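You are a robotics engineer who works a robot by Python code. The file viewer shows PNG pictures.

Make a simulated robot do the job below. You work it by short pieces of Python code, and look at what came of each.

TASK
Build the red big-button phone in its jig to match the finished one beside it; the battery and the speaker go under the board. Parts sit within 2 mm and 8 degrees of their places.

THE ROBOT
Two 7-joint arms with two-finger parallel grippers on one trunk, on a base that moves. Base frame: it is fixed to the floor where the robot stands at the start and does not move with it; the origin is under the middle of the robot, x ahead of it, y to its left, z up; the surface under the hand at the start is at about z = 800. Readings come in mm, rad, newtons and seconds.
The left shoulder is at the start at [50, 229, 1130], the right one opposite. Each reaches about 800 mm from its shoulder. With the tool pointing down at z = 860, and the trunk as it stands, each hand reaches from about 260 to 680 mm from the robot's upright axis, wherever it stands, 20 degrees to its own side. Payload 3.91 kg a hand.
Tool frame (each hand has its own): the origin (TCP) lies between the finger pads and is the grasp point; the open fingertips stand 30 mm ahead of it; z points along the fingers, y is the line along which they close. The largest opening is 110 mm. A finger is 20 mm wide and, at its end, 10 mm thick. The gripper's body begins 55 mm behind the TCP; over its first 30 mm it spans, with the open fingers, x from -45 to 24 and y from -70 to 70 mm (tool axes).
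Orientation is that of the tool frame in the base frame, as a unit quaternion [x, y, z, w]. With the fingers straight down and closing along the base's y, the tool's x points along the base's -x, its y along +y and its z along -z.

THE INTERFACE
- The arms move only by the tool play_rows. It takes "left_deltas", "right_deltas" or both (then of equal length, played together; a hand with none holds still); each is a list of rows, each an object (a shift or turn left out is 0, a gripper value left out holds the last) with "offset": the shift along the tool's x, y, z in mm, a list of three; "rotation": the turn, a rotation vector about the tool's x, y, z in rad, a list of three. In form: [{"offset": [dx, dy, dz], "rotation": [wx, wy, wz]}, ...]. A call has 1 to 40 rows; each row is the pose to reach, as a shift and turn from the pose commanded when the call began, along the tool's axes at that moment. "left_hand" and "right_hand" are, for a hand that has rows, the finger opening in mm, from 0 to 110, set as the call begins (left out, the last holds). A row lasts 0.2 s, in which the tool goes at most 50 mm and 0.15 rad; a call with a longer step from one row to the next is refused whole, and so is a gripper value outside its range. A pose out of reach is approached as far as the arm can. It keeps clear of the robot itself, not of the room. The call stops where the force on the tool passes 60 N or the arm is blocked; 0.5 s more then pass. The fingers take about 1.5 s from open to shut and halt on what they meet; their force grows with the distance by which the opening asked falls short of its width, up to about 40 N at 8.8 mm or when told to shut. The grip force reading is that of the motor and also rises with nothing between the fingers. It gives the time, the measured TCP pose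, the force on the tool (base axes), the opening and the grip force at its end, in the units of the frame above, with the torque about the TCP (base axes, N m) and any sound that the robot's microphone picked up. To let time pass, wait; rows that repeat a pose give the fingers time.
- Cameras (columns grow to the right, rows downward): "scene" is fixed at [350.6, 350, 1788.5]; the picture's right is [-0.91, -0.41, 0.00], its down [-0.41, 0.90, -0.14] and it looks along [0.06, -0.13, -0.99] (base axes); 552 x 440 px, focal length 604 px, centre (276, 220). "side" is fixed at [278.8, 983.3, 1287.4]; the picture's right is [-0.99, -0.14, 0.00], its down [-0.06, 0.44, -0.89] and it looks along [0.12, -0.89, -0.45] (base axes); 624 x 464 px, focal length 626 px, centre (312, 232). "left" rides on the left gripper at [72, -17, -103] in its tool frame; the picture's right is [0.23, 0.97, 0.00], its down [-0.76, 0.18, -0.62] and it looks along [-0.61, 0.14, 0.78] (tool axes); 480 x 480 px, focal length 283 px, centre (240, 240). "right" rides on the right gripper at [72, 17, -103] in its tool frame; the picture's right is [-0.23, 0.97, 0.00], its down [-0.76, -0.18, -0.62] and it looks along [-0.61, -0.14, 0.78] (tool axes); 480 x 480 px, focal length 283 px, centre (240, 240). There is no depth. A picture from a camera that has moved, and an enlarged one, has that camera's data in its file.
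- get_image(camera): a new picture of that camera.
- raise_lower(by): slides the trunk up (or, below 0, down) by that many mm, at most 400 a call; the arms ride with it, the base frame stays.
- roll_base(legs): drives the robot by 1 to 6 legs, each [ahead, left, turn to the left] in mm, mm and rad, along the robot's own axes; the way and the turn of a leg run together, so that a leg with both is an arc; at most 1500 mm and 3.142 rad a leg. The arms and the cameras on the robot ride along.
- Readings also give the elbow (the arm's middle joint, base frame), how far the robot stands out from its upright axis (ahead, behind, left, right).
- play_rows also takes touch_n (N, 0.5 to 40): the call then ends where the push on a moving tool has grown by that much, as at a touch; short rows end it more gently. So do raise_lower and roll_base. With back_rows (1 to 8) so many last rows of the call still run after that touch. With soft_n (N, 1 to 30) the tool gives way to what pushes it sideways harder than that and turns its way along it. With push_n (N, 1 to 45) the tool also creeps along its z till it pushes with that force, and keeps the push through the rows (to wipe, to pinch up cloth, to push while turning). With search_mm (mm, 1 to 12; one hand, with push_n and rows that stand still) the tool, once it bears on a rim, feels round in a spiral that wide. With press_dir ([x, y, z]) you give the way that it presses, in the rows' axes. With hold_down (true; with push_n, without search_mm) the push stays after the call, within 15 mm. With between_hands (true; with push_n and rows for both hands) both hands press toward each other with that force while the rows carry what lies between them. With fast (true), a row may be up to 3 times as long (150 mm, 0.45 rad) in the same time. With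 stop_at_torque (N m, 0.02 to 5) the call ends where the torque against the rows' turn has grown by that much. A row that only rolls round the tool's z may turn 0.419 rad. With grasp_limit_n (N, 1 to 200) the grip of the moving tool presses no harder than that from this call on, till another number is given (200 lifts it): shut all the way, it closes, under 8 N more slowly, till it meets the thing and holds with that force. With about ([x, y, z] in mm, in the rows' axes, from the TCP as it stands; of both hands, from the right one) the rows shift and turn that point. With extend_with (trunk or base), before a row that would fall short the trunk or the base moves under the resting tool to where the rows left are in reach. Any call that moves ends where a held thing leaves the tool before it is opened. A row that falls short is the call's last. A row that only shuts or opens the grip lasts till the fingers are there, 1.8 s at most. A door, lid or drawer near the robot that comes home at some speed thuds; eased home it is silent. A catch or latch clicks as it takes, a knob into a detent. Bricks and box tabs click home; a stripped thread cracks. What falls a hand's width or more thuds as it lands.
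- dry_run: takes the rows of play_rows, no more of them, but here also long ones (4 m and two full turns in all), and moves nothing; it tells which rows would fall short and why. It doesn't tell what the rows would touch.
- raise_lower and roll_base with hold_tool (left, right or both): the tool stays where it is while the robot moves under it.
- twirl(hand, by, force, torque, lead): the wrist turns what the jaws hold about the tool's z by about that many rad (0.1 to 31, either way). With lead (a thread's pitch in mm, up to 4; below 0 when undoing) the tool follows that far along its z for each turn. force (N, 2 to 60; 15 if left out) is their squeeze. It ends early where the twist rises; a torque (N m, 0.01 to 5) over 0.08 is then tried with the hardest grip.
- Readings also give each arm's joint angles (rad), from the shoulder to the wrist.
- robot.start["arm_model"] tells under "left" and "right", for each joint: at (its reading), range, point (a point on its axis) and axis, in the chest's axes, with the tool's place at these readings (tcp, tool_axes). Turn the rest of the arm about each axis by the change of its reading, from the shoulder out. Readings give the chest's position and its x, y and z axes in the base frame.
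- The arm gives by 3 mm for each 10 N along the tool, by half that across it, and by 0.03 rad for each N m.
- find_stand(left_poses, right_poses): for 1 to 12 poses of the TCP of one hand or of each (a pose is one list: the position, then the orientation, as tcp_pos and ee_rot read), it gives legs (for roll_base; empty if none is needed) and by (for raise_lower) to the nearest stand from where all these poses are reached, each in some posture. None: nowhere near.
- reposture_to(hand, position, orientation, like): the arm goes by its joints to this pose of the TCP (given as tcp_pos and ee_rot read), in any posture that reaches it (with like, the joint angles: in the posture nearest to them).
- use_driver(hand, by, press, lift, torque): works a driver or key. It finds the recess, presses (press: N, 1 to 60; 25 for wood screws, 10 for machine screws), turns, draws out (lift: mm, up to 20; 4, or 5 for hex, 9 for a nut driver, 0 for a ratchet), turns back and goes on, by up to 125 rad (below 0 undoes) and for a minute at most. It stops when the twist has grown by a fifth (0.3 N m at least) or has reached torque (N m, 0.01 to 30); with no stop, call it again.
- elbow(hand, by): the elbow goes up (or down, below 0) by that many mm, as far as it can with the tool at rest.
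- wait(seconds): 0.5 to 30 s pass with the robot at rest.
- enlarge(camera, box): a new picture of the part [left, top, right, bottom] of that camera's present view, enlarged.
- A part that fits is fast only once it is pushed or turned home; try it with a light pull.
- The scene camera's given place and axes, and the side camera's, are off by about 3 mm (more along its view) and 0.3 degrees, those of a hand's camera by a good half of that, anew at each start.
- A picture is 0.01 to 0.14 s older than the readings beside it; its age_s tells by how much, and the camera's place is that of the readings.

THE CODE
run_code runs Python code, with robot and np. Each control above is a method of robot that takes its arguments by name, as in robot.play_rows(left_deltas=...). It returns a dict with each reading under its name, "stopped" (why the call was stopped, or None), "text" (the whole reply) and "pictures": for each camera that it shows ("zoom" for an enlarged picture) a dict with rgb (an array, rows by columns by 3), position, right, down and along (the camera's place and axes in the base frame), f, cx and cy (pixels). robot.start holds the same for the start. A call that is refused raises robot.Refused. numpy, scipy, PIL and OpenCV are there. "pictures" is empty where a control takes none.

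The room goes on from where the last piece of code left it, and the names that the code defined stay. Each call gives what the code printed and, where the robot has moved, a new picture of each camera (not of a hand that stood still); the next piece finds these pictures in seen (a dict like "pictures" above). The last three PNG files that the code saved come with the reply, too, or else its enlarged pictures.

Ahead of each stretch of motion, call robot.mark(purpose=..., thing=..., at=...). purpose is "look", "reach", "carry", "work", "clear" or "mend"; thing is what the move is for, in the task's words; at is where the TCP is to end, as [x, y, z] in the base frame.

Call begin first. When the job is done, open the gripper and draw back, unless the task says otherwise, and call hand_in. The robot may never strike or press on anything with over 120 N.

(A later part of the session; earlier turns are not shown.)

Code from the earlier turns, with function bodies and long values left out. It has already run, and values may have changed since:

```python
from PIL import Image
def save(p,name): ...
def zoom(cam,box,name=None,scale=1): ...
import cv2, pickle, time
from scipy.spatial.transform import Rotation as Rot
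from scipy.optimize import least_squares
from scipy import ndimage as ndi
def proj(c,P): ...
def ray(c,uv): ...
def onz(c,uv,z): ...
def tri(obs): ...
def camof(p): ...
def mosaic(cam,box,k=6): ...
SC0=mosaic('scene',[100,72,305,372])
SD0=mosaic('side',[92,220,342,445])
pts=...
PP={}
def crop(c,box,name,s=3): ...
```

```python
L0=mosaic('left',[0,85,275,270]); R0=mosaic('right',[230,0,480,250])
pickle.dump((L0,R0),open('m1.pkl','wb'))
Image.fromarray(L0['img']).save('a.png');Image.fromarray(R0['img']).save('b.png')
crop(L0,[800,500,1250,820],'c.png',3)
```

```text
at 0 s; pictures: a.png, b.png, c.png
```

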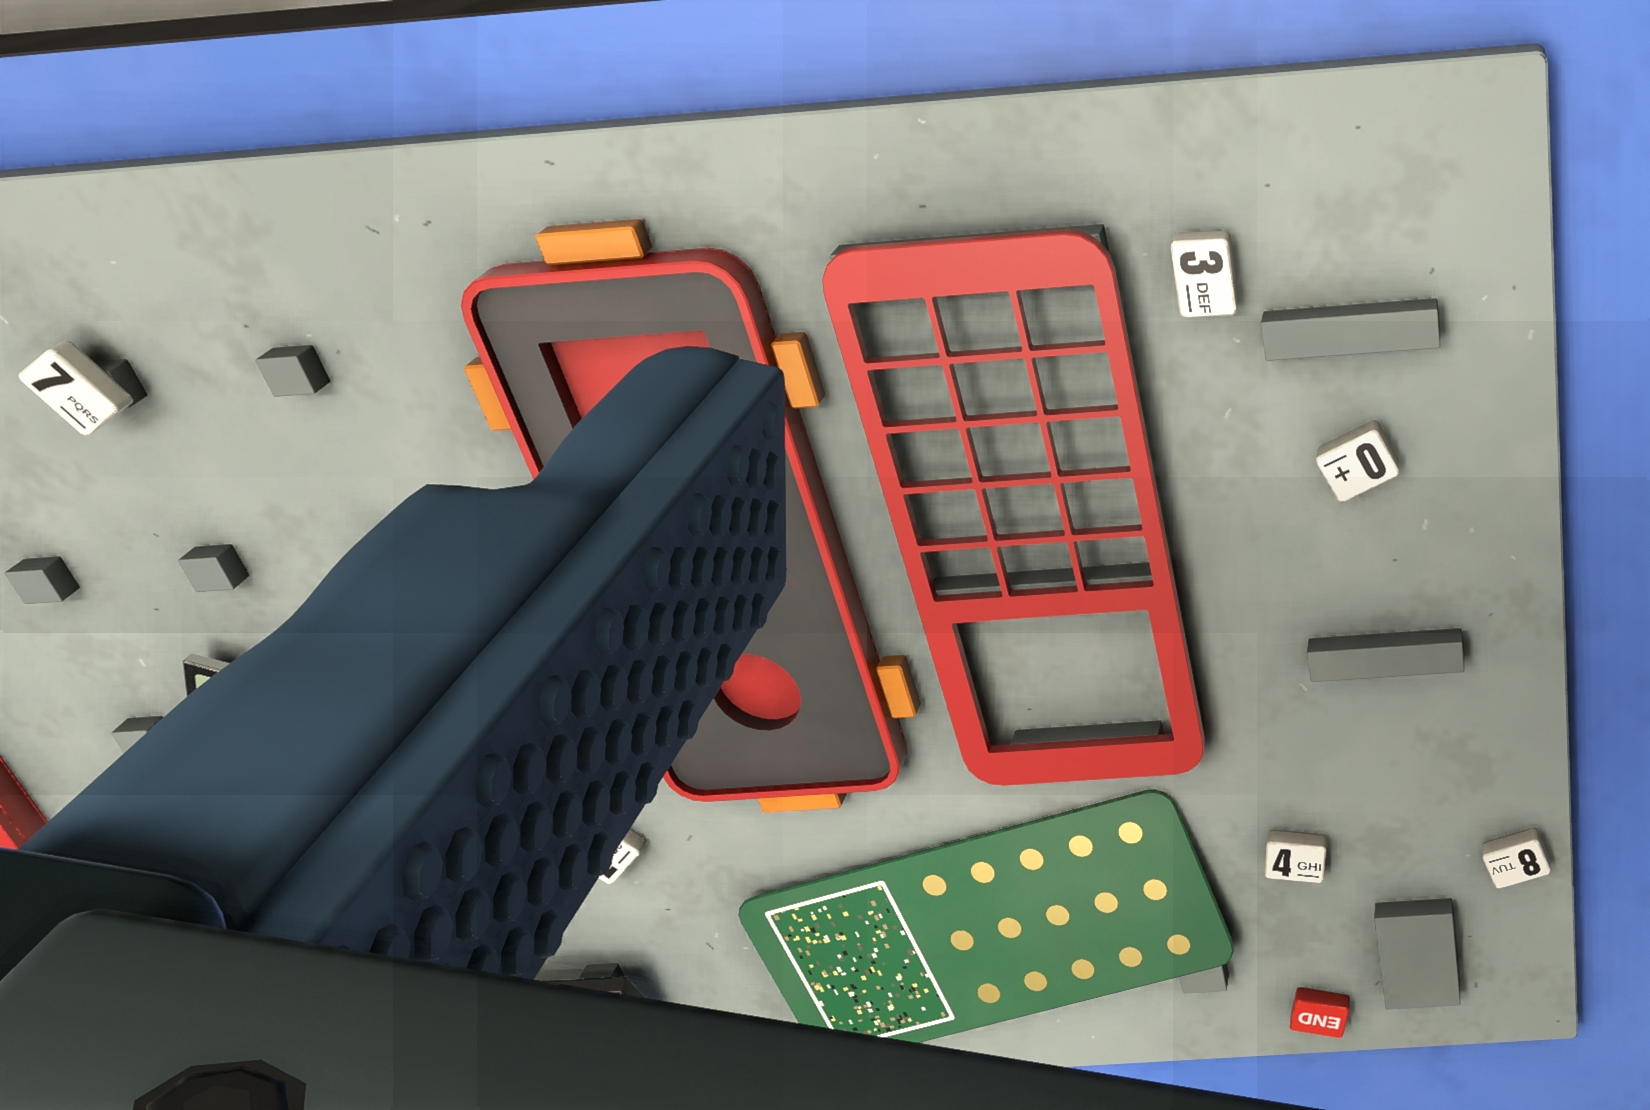

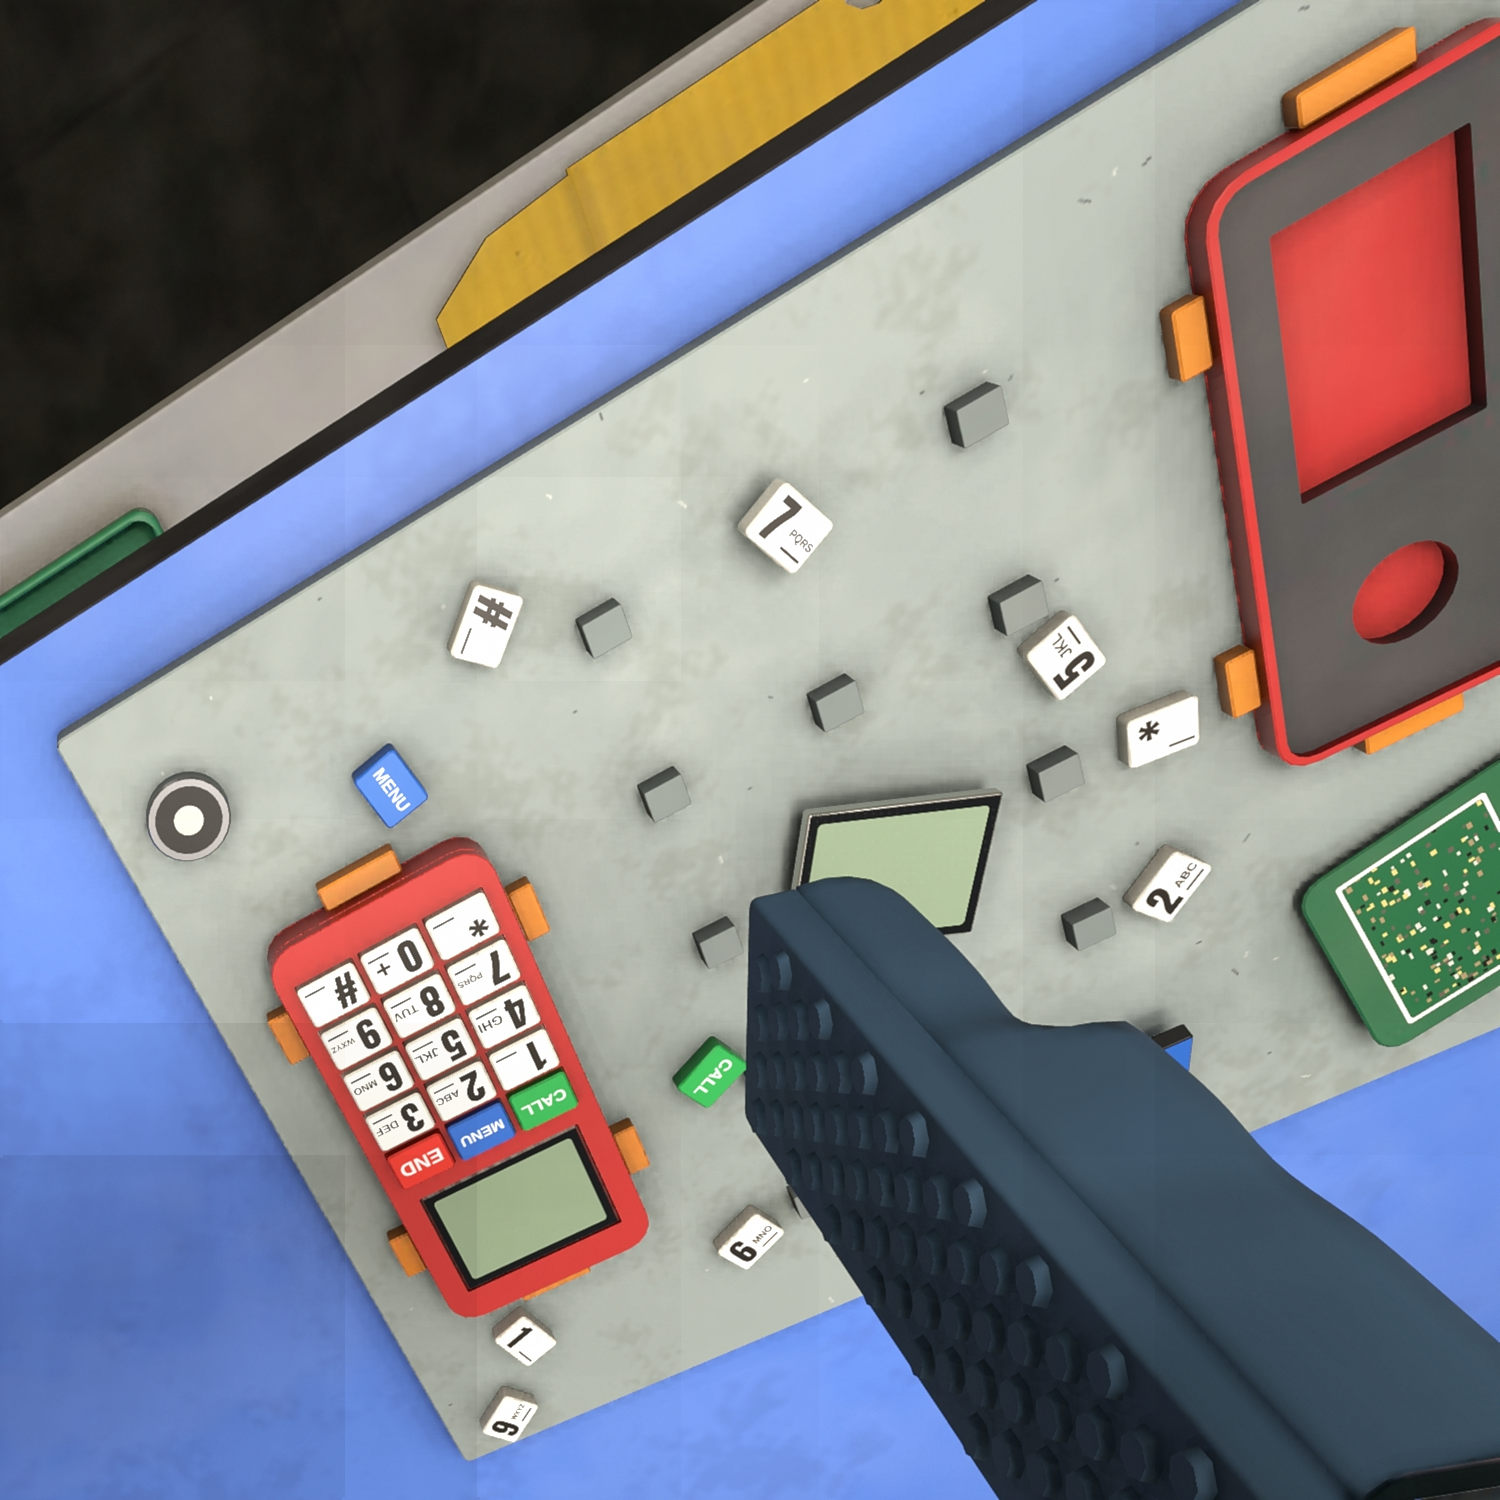

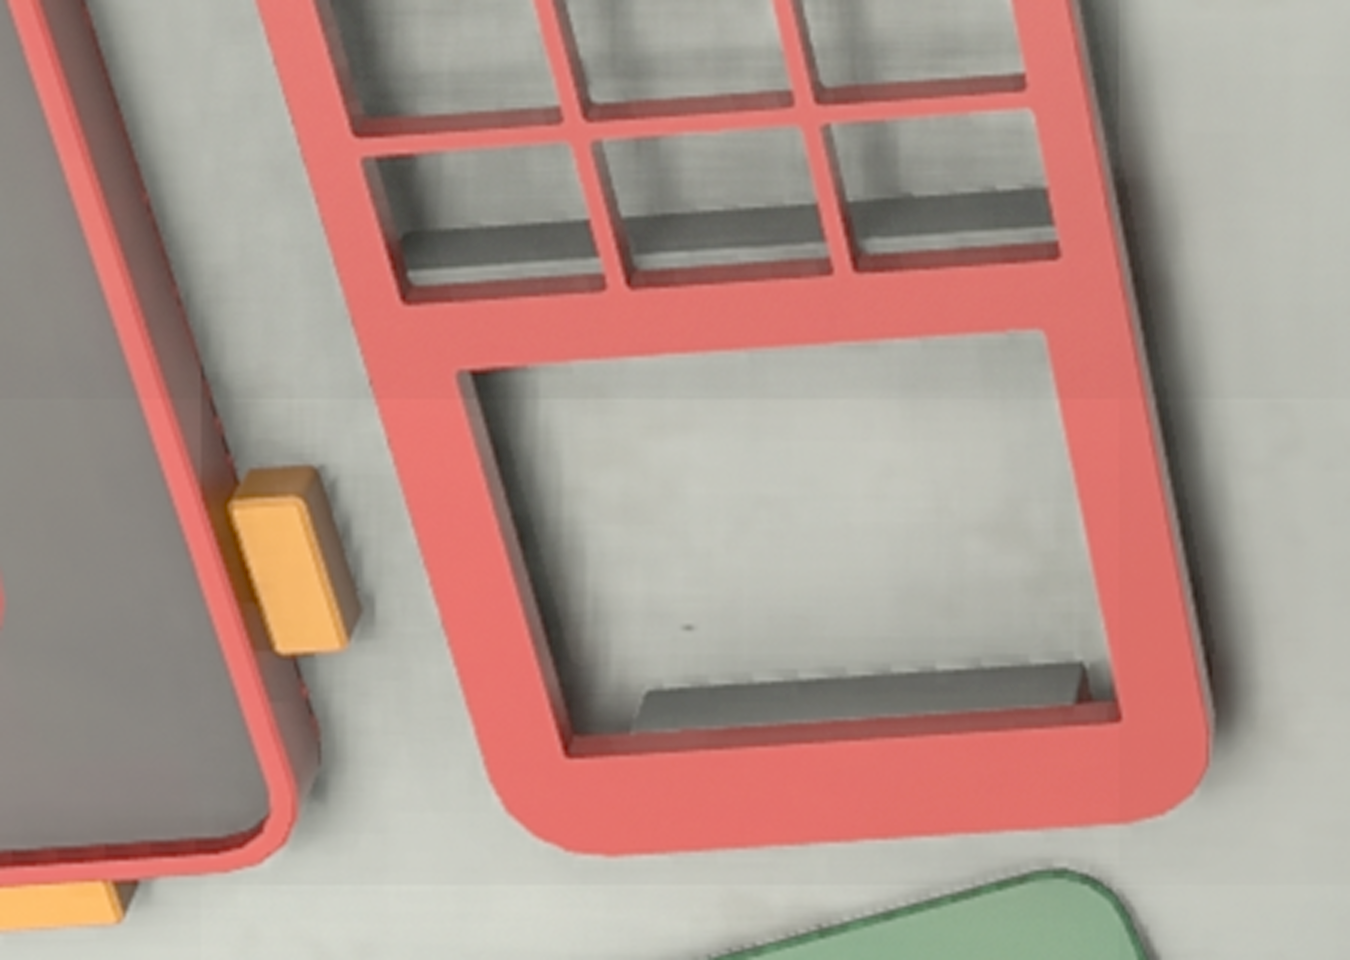

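```python
def gray(c):
    if 'g' not in c: c['g']=c['img'].astype(np.float32).mean(2)
    return c['g']
def basis(n,yaw=0):
    n=np.asarray(n,float);n=n/np.linalg.norm(n)
    a=np.array([np.cos(yaw),np.sin(yaw),0.]);a=a-n*(a@n);a/=np.linalg.norm(a)
    return a,np.cross(n,a),n
def rect(c,P,a,b,ha,hb,res,col=False):
    xs=np.arange(-round(ha/res),round(ha/res)+1)*res; ys=np.arange(-round(hb/res),round(hb/res)+1)*res
    G=P+xs[None,:,None]*a+ys[:,None,None]*b
    uv=proj(c,G).astype(np.float32)
    src=c['img'] if col else gray(c)
    return cv2.remap(src,uv[...,0],uv[...,1],cv2.INTER_CUBIC,borderMode=cv2.BORDER_CONSTANT)
def inimg(c,P,m=0):
    uv=proj(c,P);H,W=c['img'].shape[:2]
    return (P-c['C'])@c['R'][2]>0 and m<uv[0]<W-m and m<uv[1]<H-m
def match(ref,tgt,P,n,h,srch,res=0.1,Pt=None,blur=0.25):
    a,b,n=basis(n)
    if Pt is None: Pt=P
    T=rect(ref,P,a,b,h,h,res);I=rect(tgt,Pt,a,b,h+srch,h+srch,res)
    T=cv2.GaussianBlur(T,(0,0),blur/res);I=cv2.GaussianBlur(I,(0,0),blur/res)
    m=cv2.matchTemplate(I,T,cv2.TM_CCOEFF_NORMED)
    m[~np.isfinite(m)]=0
    j,i=np.unravel_index(m.argmax(),m.shape)
    if not(0<j<m.shape[0]-1 and 0<i<m.shape[1]-1): return None,0,None
    dx=0.5*(m[j,i-1]-m[j,i+1])/(m[j,i-1]-2*m[j,i]+m[j,i+1]-1e-12);dy=0.5*(m[j-1,i]-m[j+1,i])/(m[j-1,i]-2*m[j,i]+m[j+1,i]-1e-12)
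    s=np.array([i+dx-(m.shape[1]-1)/2,j+dy-(m.shape[0]-1)/2])*res
    return proj(tgt,Pt+s[0]*a+s[1]*b),float(m[j,i]),s
UP=np.array([0,0,1.])
keypx={'9':(329,99),'1':(410,160),'6':(376,388),'CALL':(571,433),'MENU':(986,332),'#':(1050,454),'7':(977,660),'2':(486,823),'*':(629,855),'5':(738,809),'END':(138,1432),'4':(336,1458),'8':(287,1669),'0':(712,1608),'3':(882,1526)}
FE={}
for k,uv in keypx.items():
    FE['k'+k]=dict(uv=np.array(uv,float),z=820.5 if k=='7' else 812.6,n=UP,h=4.5,grp='key' if k!='7' else None)
mk={'END':(678,174),'3':(727,179),'6':(776,184),'9':(825,190),'#':(873,196),'MENU':(670,232),'2':(718,237),'5':(767,243),'8':(816,249),'0':(865,254),'CALL':(661,292),'1':(710,297),'4':(759,302),'7':(808,308),'*':(857,314)}
for k,uv in mk.items(): FE['m'+k]=dict(uv=np.array(uv,float),z=820.5,n=UP,h=4.5,grp='mkey')
FE['spk']=dict(uv=np.array([1067,188.]),z=810.9,n=UP,h=5,grp=None)
pb=np.array([PP[k] for k in['pad11','pad13','pad51','pad53']]);cb=pb.mean(0);nb=np.linalg.svd(pb-cb)[2][2];nb*=np.sign(nb[2])
def onplane(c,uv,P0,n):
    d=ray(c,uv);t=((P0-c['C'])@n)/(d@n);return c['C']+d*t[...,None]
for i in range(5):
    for j in range(3):
        P=(pb[0]*(1-j/2)+pb[1]*j/2)*(1-i/4)+(pb[2]*(1-j/2)+pb[3]*j/2)*i/4
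        uv=proj(SC0,P);FE[f'pad{i}{j}']=dict(uv=uv,z=P[2],n=nb,h=5,grp=None)
for i,uv in enumerate([(265,985),(355,975),(270,1040),(362,1035)]):
    FE[f'bc{i}']=dict(uv=np.array(uv,float),z=onplane(SC0,np.array(uv,float),cb,nb)[2],n=nb,h=6,grp=None)
pt=np.array([PP[k] for k in['bat1','bat2','bat3','bat4']]);ct=pt.mean(0);nt=np.linalg.svd(pt-ct)[2][2];nt*=np.sign(nt[2])
for i,uv in enumerate([(303,648),(338,650),(316,685)]):
    FE[f'bt{i}']=dict(uv=np.array(uv,float),z=onplane(SC0,np.array(uv,float),ct,nt)[2],n=nt,h=4,grp=None)
# dust specks
g=gray(SC0);dog=cv2.GaussianBlur(g,(0,0),1.3)-cv2.medianBlur(g.astype(np.uint8),15)
hsv=cv2.cvtColor(cv2.medianBlur(SC0['img'],15),cv2.COLOR_RGB2HSV)
matm=((hsv[...,1]<35)&(hsv[...,2]>135)&(hsv[...,2]<215)).astype(np.uint8);matm=cv2.erode(matm,np.ones((29,29)))
A=np.abs(dog)*matm;mx=(A==ndi.maximum_filter(A,15))&(A>9)
sp=np.argwhere(mx)[:,::-1];print(len(sp))
for i,uv in enumerate(sp): FE[f'd{i}']=dict(uv=uv.astype(float),z=806.2,n=UP,h=2.5,grp='mat')
for k,f in FE.items(): f['P']=onz(SC0,f['uv'],f['z'])
for nm,c in [('side',SD0),('left',L0),('right',R0)]:
    print(nm)
    for k,f in FE.items():
        if inimg(c,f['P'],20) and k[0] in 'ksb':
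            uv,sc,s=match(SC0,c,f['P'],f['n'],f['h'],9,res=0.15)
            print('  ',k,round(sc,2),s)
```

```text
84
side
   k9 0.97 [1.88 1.36]
   k1 0.98 [1.92 1.21]
   k6 0.98 [1.75 0.73]
   kCALL 0.93 [1.88 0.61]
   kMENU 0.91 [2.28 0.78]
   k# 0.99 [2.29 0.45]
   k7 0.97 [1.8  1.45]
   k2 0.98 [ 1.55 -0.11]
   k* 0.99 [ 1.64 -0.21]
   k5 0.98 [ 1.73 -0.16]
   kEND 0.98 [ 0.94 -0.79]
   k4 0.98 [ 0.99 -0.93]
   k8 0.99 [ 0.82 -1.2 ]
   k0 0.99 [ 1.11 -1.37]
   k3 0.98 [ 1.28 -1.32]
   spk 0.96 [2.48 0.89]
   bc0 0.97 [1.18 0.05]
   bc1 0.97 [1.26 0.01]
   bc2 0.97 [1.1  0.06]
   bc3 0.97 [1.18 0.11]
   bt0 0.96 [ 2.11 -0.59]
   bt1 0.96 [ 2.24 -1.02]
   bt2 0.94 [ 2.13 -0.83]
left
   k1 0.51 [-4.43  0.03]
   k6 0.65 [8.28 0.35]
   kCALL 0.36 [-0.33  7.7 ]
   k7 0.99 [-4.46 -1.36]
   k2 0.25 [-5.75 -6.  ]
   k* 0.52 [-8.8   6.62]
   k5 0.57 [-0.71  1.95]
   kEND 0.98 [-6.12 -1.59]
   k4 0.99 [-5.72 -1.7 ]
   k8 0.99 [-5.91 -1.92]
   k0 0.99 [-5.19 -2.07]
   k3 0.99 [-4.92 -2.1 ]
   bc0 0.98 [-4.89 -1.37]
   bc1 0.98 [-4.75 -1.49]
   bc2 0.98 [-4.98 -1.42]
   bc3 0.98 [-4.87 -1.47]
   bt0 0.32 [-0.86 -1.38]
   bt1 0 None
   bt2 0.37 [ 6.99 -5.36]
right
   k9 0.99 [0.26 3.64]
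   k1 0.99 [0.03 3.58]
   k6 0.99 [-0.41  3.88]
   kCALL 0.97 [-0.7   3.57]
   kMENU 0.98 [-0.9   2.64]
   k# 0.99 [-1.28  2.66]
   k7 0.99 [-1.74  2.68]
   k2 0.98 [-1.46  4.12]
   k* 0.99 [-1.64  3.92]
   k5 0.98 [-1.67  3.71]
   spk 1.0 [-0.63  2.35]
   bc0 0.99 [-1.63  4.62]
   bc1 0.98 [-1.68  4.45]
   bc2 0.42 [-1.75  4.6 ]
   bc3 0.98 [-1.82  4.44]
   bt0 0 None
   bt1 0.46 [8.23 3.93]
   bt2 0 None
at 0 s; pictures: none, as the robot has not moved
```

```python
from scipy.sparse import lil_matrix
CAL={k:np.zeros(6) for k in['scene','side','left','right']}
VIEWS={'sc0':dict(cam='scene',raw=SC0,d=np.zeros(6)),'sd0':dict(cam='side',raw=SD0,d=np.zeros(6)),'l0':dict(cam='left',raw=L0,d=np.zeros(6)),'r0':dict(cam='right',raw=R0,d=np.zeros(6))}
def corr(c,x):
    o=dict(c);gray(c);o['g']=c['g']
    o['C']=c['C']+x[:3]@c['R'];o['R']=Rot.from_rotvec(x[3:]*1e-3).as_matrix()@c['R'];return o
def VC(v): 
    w=VIEWS[v];return corr(w['raw'],CAL[w['cam']]+w['d'])
OBS={}
def addobs(v,srch,thr=0.85,keys=None,off=None,res=0.1):
    c=VC(v);ref=VC('sc0');n=0
    for k,f in FE.items():
        if keys is not None and not keys(k): continue
        if f.get('gone'): continue
        if not inimg(c,f['P'],20): continue
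        Pr=onplane(ref,f['uv'],f['P'],f['n'])
        uv,sc,s=match(ref,c,Pr,f['n'],f['h'],srch,res=res,Pt=None if off is None else Pr+off)
        OBS.pop((v,k),None)
        if sc>thr: OBS[(v,k)]=uv;n+=1
    return n
def BA(verbose=True,sview=(0.25,1.0)):
    fk=sorted({k for v,k in OBS});fi={k:i for i,k in enumerate(fk)}
    cams=list(CAL);hv=[v for v in VIEWS if VIEWS[v]['cam'] in('left','right')];grps=['key','mkey','mat']
    x0=np.concatenate([CAL[c] for c in cams]+[VIEWS[v]['d'] for v in hv]+[[np.median([FE[k]['P'][2] for k in fk if FE[k]['grp']==g]) for g in grps]]+[FE[k]['P'] for k in fk])
    o1=24;o2=o1+6*len(hv);o3=o2+3
    byv={v:([fi[k] for (vv,k) in OBS if vv==v],np.array([OBS[(vv,k)] for (vv,k) in OBS if vv==v])) for v in VIEWS}
    byv['sc0']=(list(range(len(fk))),np.array([FE[k]['uv'] for k in fk]))
    gi=[(fi[k],grps.index(FE[k]['grp'])) for k in fk if FE[k]['grp']]
    gi=np.array(gi)
    def res(x,parts=False):
        P=x[o3:].reshape(-1,3);out=[];pr={}
        for v,(idx,uv) in byv.items():
            if len(idx)==0: continue
            w=VIEWS[v];d=x[6*cams.index(w['cam']):][:6].copy()
            if v in hv: d=d+x[o1+6*hv.index(v):][:6]
            c=w['raw'];cc=dict(C=c['C']+d[:3]@c['R'],R=Rot.from_rotvec(d[3:]*1e-3).as_matrix()@c['R'],f=c['f'],cx=c['cx'],cy=c['cy'])
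            dist=(P[idx]-cc['C'])@cc['R'][2]
            e=(proj(cc,P[idx])-uv)*(dist/c['f'])[:,None];pr[v]=(idx,e)
            r=e.ravel()/0.05;out.append(np.sign(r)*np.sqrt(2*4*(np.sqrt(1+r*r/4)-1)))
        if parts: return pr
        for i,c in enumerate(cams):
            s=np.array([3,3,5,5.2,5.2,5.2]) if c in('scene','side') else np.array([1.7,1.7,2.5,3,3,3])
            out.append(x[6*i:6*i+6]/s)
        for i,v in enumerate(hv):
            sv=VIEWS[v].get('s',sview)
            out.append(x[o1+6*i:o1+6*i+6]/np.repeat(sv,3))
        r=(P[gi[:,0],2]-x[o2+gi[:,1]])/0.05;out.append(np.sign(r)*np.sqrt(2*4*(np.sqrt(1+r*r/4)-1)))
        return np.concatenate(out)
    s=least_squares(res,x0,method='lm',max_nfev=30000);x=s.x
    for i,c in enumerate(cams): CAL[c]=x[6*i:6*i+6].copy()
    for i,v in enumerate(hv): VIEWS[v]['d']=x[o1+6*i:o1+6*i+6].copy()
    P=x[o3:].reshape(-1,3)
    for k in fk: FE[k]['P']=P[fi[k]].copy()
    ZG=dict(zip(grps,x[o2:o3]));ref=VC('sc0')
    for k,f in FE.items():
        if k not in fi: f['P']=onz(ref,f['uv'],ZG[f['grp']] if f['grp'] else f['P'][2])
    pr=res(x,True)
    if verbose:
        cov=np.linalg.inv(s.jac.T@s.jac);sd=np.sqrt(np.diag(cov))
        for i,c in enumerate(cams): print(c,CAL[c],'+-',sd[6*i:6*i+6])
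        for v in hv: print(v,VIEWS[v]['d'])
        print(ZG,'sd P',sd[o3:o3+3])
        for v,(idx,e) in pr.items(): print(v,len(idx),'rms',np.sqrt((e**2).mean()).round(3),'max',np.abs(e).max().round(2))
    return ZG,{(v,fk[i]):np.linalg.norm(ee) for v,(idx,e) in pr.items() for i,ee in zip(idx,e)}
big=lambda k:k[0] in 'ksb'
print(addobs('sd0',9,0.9,big,res=0.15),addobs('l0',9,0.9,big,res=0.15),addobs('r0',9,0.9,big,res=0.15))
print(addobs('sd0',4,0.9,lambda k:k[0] in 'mp'))
OBS[('sd0','d0')]=None;OBS.pop(('sd0','d0'))
print(addobs('sd0',3,0.85,lambda k:k[0]=='d'))
t=time.time();ZG,E=BA();print(time.time()-t)
```

```text
23 10 14
29
40
scene [ 1.83  0.49  4.34  0.79 -0.17  3.52] +- [1.34 1.26 2.59 0.69 0.84 1.69]
side [ 2.51 -1.34  3.15 -2.3  -1.79  0.41] +- [1.61 1.62 2.82 0.15 1.53 0.78]
left [-0.18  2.57 -0.35  3.81 -1.06 -0.95] +- [1.24 1.13 1.45 1.09 1.46 1.55]
right [ 0.39 -1.43  1.45  0.79 -0.7  -1.97] +- [1.42 1.2  1.52 1.11 1.44 1.55]
l0 [-0.    0.06 -0.    0.42 -0.12 -0.11]
r0 [ 0.01 -0.03  0.01  0.09 -0.08 -0.22]
{'key': np.float64(818.1846650840596), 'mkey': np.float64(826.5532251923012), 'mat': np.float64(811.8464786246802)} sd P [1.66 1.23 2.11]
sc0 92 rms 0.084 max 1.09
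sd0 92 rms 0.265 max 2.84
l0 10 rms 0.006 max 0.01
r0 14 rms 0.011 max 0.03
6.122871398925781
at 0 s; pictures: none, as the robot has not moved
```

```python
for it in range(2):
    for v in['sd0','l0','r0']:
        print(v,addobs(v,0.8,0.88))
    ZG,E=BA(False)
    for (v,k),e in E.items():
        if e>0.15 and v!='sc0': OBS.pop((v,k));print('drop',v,k,round(e,2))
    ZG,E=BA(it==1)
for k,f in FE.items():
    if k[0]!='d': print(k,f['P'])
```

```text
sd0 88
l0 51
r0 52
sd0 88
l0 51
r0 52
scene [1.73 0.77 1.43 0.15 0.33 3.43] +- [1.31 1.2  2.59 0.53 0.75 1.69]
side [ 2.08 -0.12 -0.37 -2.17 -1.61  0.32] +- [1.61 1.61 2.81 0.13 1.53 0.77]
left [ 0.42  2.29 -0.01  4.2  -1.15 -0.8 ] +- [1.23 1.11 1.45 0.99 1.37 1.53]
right [-0.78 -0.96  1.89  1.02 -0.65 -2.04] +- [1.41 1.18 1.52 1.   1.37 1.53]
l0 [ 0.01  0.05 -0.    0.47 -0.13 -0.09]
r0 [-0.02 -0.02  0.02  0.11 -0.07 -0.23]
{'key': np.float64(815.986965016125), 'mkey': np.float64(824.390109824537), 'mat': np.float64(809.6198901493423)} sd P [1.66 1.22 2.09]
sc0 96 rms 0.01 max 0.05
sd0 88 rms 0.009 max 0.04
l0 51 rms 0.008 max 0.03
r0 52 rms 0.012 max 0.08
k9 [680.69 107.51 815.98]
k1 [652.44 114.12 815.98]
k6 [632.57 176.79 815.99]
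kCALL [578.14 166.13 815.98]
kMENU [486.01  92.93 815.98]
k# [455.63 117.17 815.99]
k7 [449.24 179.16 822.96]
k2 [552.5  273.75 815.99]
k* [513.44 265.69 815.99]
k5 [491.9  242.1  815.99]
kEND [565.87 458.99 815.99]
k4 [515.13 443.48 815.99]
k8 [502.92 498.   815.99]
k0 [408.   437.75 815.99]
k3 [376.16 400.01 815.98]
mEND [580.78  89.3  824.39]
m3 [567.89  85.03 824.39]
m6 [554.99  80.76 824.38]
m9 [541.97  76.74 824.39]
m# [529.2   72.85 824.39]
mMENU [575.74 105.19 824.4 ]
m2 [563.12 101.04 824.39]
m5 [550.12  97.03 824.39]
m8 [537.15  93.02 824.39]
m0 [524.29  88.76 824.39]
mCALL [570.73 121.63 824.39]
m1 [557.88 117.37 824.39]
m4 [545.06 113.11 824.39]
m7 [532.09 109.12 824.39]
m* [519.14 105.11 824.38]
spk [482.85  45.63 814.43]
pad00 [573.55 371.66 819.83]
pad01 [559.04 363.24 817.22]
pad02 [544.54 354.82 814.63]
pad10 [566.9  383.31 819.37]
pad11 [552.38 374.94 816.78]
pad12 [537.86 366.58 814.17]
pad20 [560.24 395.   818.93]
pad21 [545.7  386.66 816.35]
pad22 [531.19 378.33 813.74]
pad30 [553.58 406.67 818.47]
pad31 [539.04 398.38 815.9 ]
pad32 [524.52 390.09 813.31]
pad40 [546.91 418.31 818.  ]
pad41 [532.37 410.09 815.43]
pad42 [517.85 401.85 812.86]
bc0 [586.59 338.19 820.2 ]
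bc1 [566.59 325.71 816.59]
bc2 [578.97 350.93 819.67]
bc3 [557.94 339.53 815.92]
bt0 [618.17 251.01 818.46]
bt1 [608.14 248.01 822.59]
bt2 [609.86 258.97 820.67]
at 0 s; pictures: none, as the robot has not moved
```

```python
sc,sd,l0,r0=[VC(v) for v in['sc0','sd0','l0','r0']]
ZM=ZG['mat']
for k,(a,b) in pts.items():
    P,e=tri([(sc,a),(sd,b)]);PP[k]=P;print(k,P,round(P[2]-ZM,2),e.round(2)[0])
d=FE['m2']['P']-FE['m0']['P'];print(np.degrees(np.arctan2(d[1],d[0])),np.linalg.norm(d)/3)
def show(c,P,yaw,ha,hb,res=0.1,n=UP,grid=5,gam=0.8):
    a,b,n=basis(n,yaw)
    im=rect(c,np.asarray(P,float),a,-b,ha,hb,res,True).copy()
    im=(255*(im/255.)**gam).astype(np.uint8)
    H,W=im.shape[:2]
    if grid:
        for x in np.arange(-(ha//grid)*grid,ha+.01,grid):
            px=int(round(W//2+x/res));cv2.line(im,(px,0),(px,8),(255,255,0),1);cv2.line(im,(px,H-8),(px,H),(255,255,0),1)
            if x%(2*grid)==0: cv2.putText(im,f'{x:g}',(px-8,22),0,0.45,(0,0,255),1)
        for y in np.arange(-(hb//grid)*grid,hb+.01,grid):
            py=int(round(H//2-y/res));cv2.line(im,(0,py),(8,py),(255,255,0),1)
            if y%(2*grid)==0: cv2.putText(im,f'{y:g}',(10,py+4),0,0.45,(0,0,255),1)
    return im
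def out(ims,name,axis=0):
    if not isinstance(ims,list): ims=[ims]
    Image.fromarray(np.concatenate(ims,axis)).save(name)
YAW=np.arctan2(d[1],d[0])
J0=onz(sc,np.array([748,1053.]),ZM+9.5);print(J0)
out([show(sc,J0,YAW,75,40),show(r0,J0,YAW,75,40)],'a.png')
C0=onz(sc,np.array([711,1328.]),ZM+10.5);print(C0)
out([show(sc,C0,YAW,75,38),show(l0,C0,YAW,75,38)],'b.png')
M0=onz(sc,np.array([696,238.]),ZM+12.5);print(M0)
out([show(sc,M0,YAW,75,38),show(r0,M0,YAW,75,38)],'c.png')
```

```text
matFL [699.25  94.78 809.82] 0.2 0.06
matFR [460.3   19.05 809.09] -0.52 0.09
matNL [561.58 531.   809.89] 0.27 0.24
pad11 [573.07 371.51 819.82] 10.2 0.04
pad13 [544.07 354.69 814.31] 4.69 0.02
pad51 [546.56 418.23 817.88] 8.26 0.09
pad53 [517.4  401.73 812.97] 3.35 0.0
bat1 [632.73 237.97 814.54] 4.92 0.26
bat2 [603.59 229.16 825.93] 16.31 0.05
bat3 [587.85 278.94 825.78] 16.16 0.08
bat4 [617.87 287.94 814.33] 4.71 0.12
dis1 [544.89 182.57 820.18] 10.56 0.32
dis2 [512.58 186.63 820.63] 11.01 0.01
dis3 [517.92 229.07 820.01] 10.39 0.3
dis4 [550.55 224.59 819.69] 10.07 0.12
cov1 [496.15 366.49 820.13] 10.51 0.02
cov2 [463.26 356.27 819.91] 10.29 0.11
cov3 [450.05 398.2  819.49] 9.87 0.03
cov4 [482.69 408.62 819.81] 10.19 0.16
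cov5 [395.82 332.42 819.7 ] 10.08 0.16
cov6 [381.09 379.23 819.56] 9.94 0.19
bp1 [470.62 286.41 816.59] 6.97 0.08
bp2 [419.57 270.09 815.8 ] 6.18 0.15
bp3 [409.53 302.7  815.7 ] 6.08 0.02
bp4 [460.56 318.77 815.95] 6.33 0.05
spk [482.89  45.72 814.76] 5.14 0.08
star [512.39 262.47 815.81] 6.19 0.09
mstar [520.48 108.42 824.22] 14.6 0.13
md1 [626.46  98.53 822.44] 12.82 0.01
md2 [594.18  87.39 821.63] 12.01 0.04
md3 [580.81 129.12 821.14] 11.53 0.13
md4 [613.23 139.73 821.92] 12.3 0.03
blk1 [557.62 475.86 816.72] 7.1 0.03
blk2 [527.84 466.14 815.75] 6.13 0.08
blk3 [521.54 485.45 816.04] 6.42 0.19
blk4 [551.33 494.96 816.35] 6.73 0.15
17.551673408785536 13.576729814306153
[460.98 301.29 819.12]
[438.88 371.55 820.12]
[569.02 103.21 822.12]
at 0 s; pictures: a.png, b.png, c.png
```

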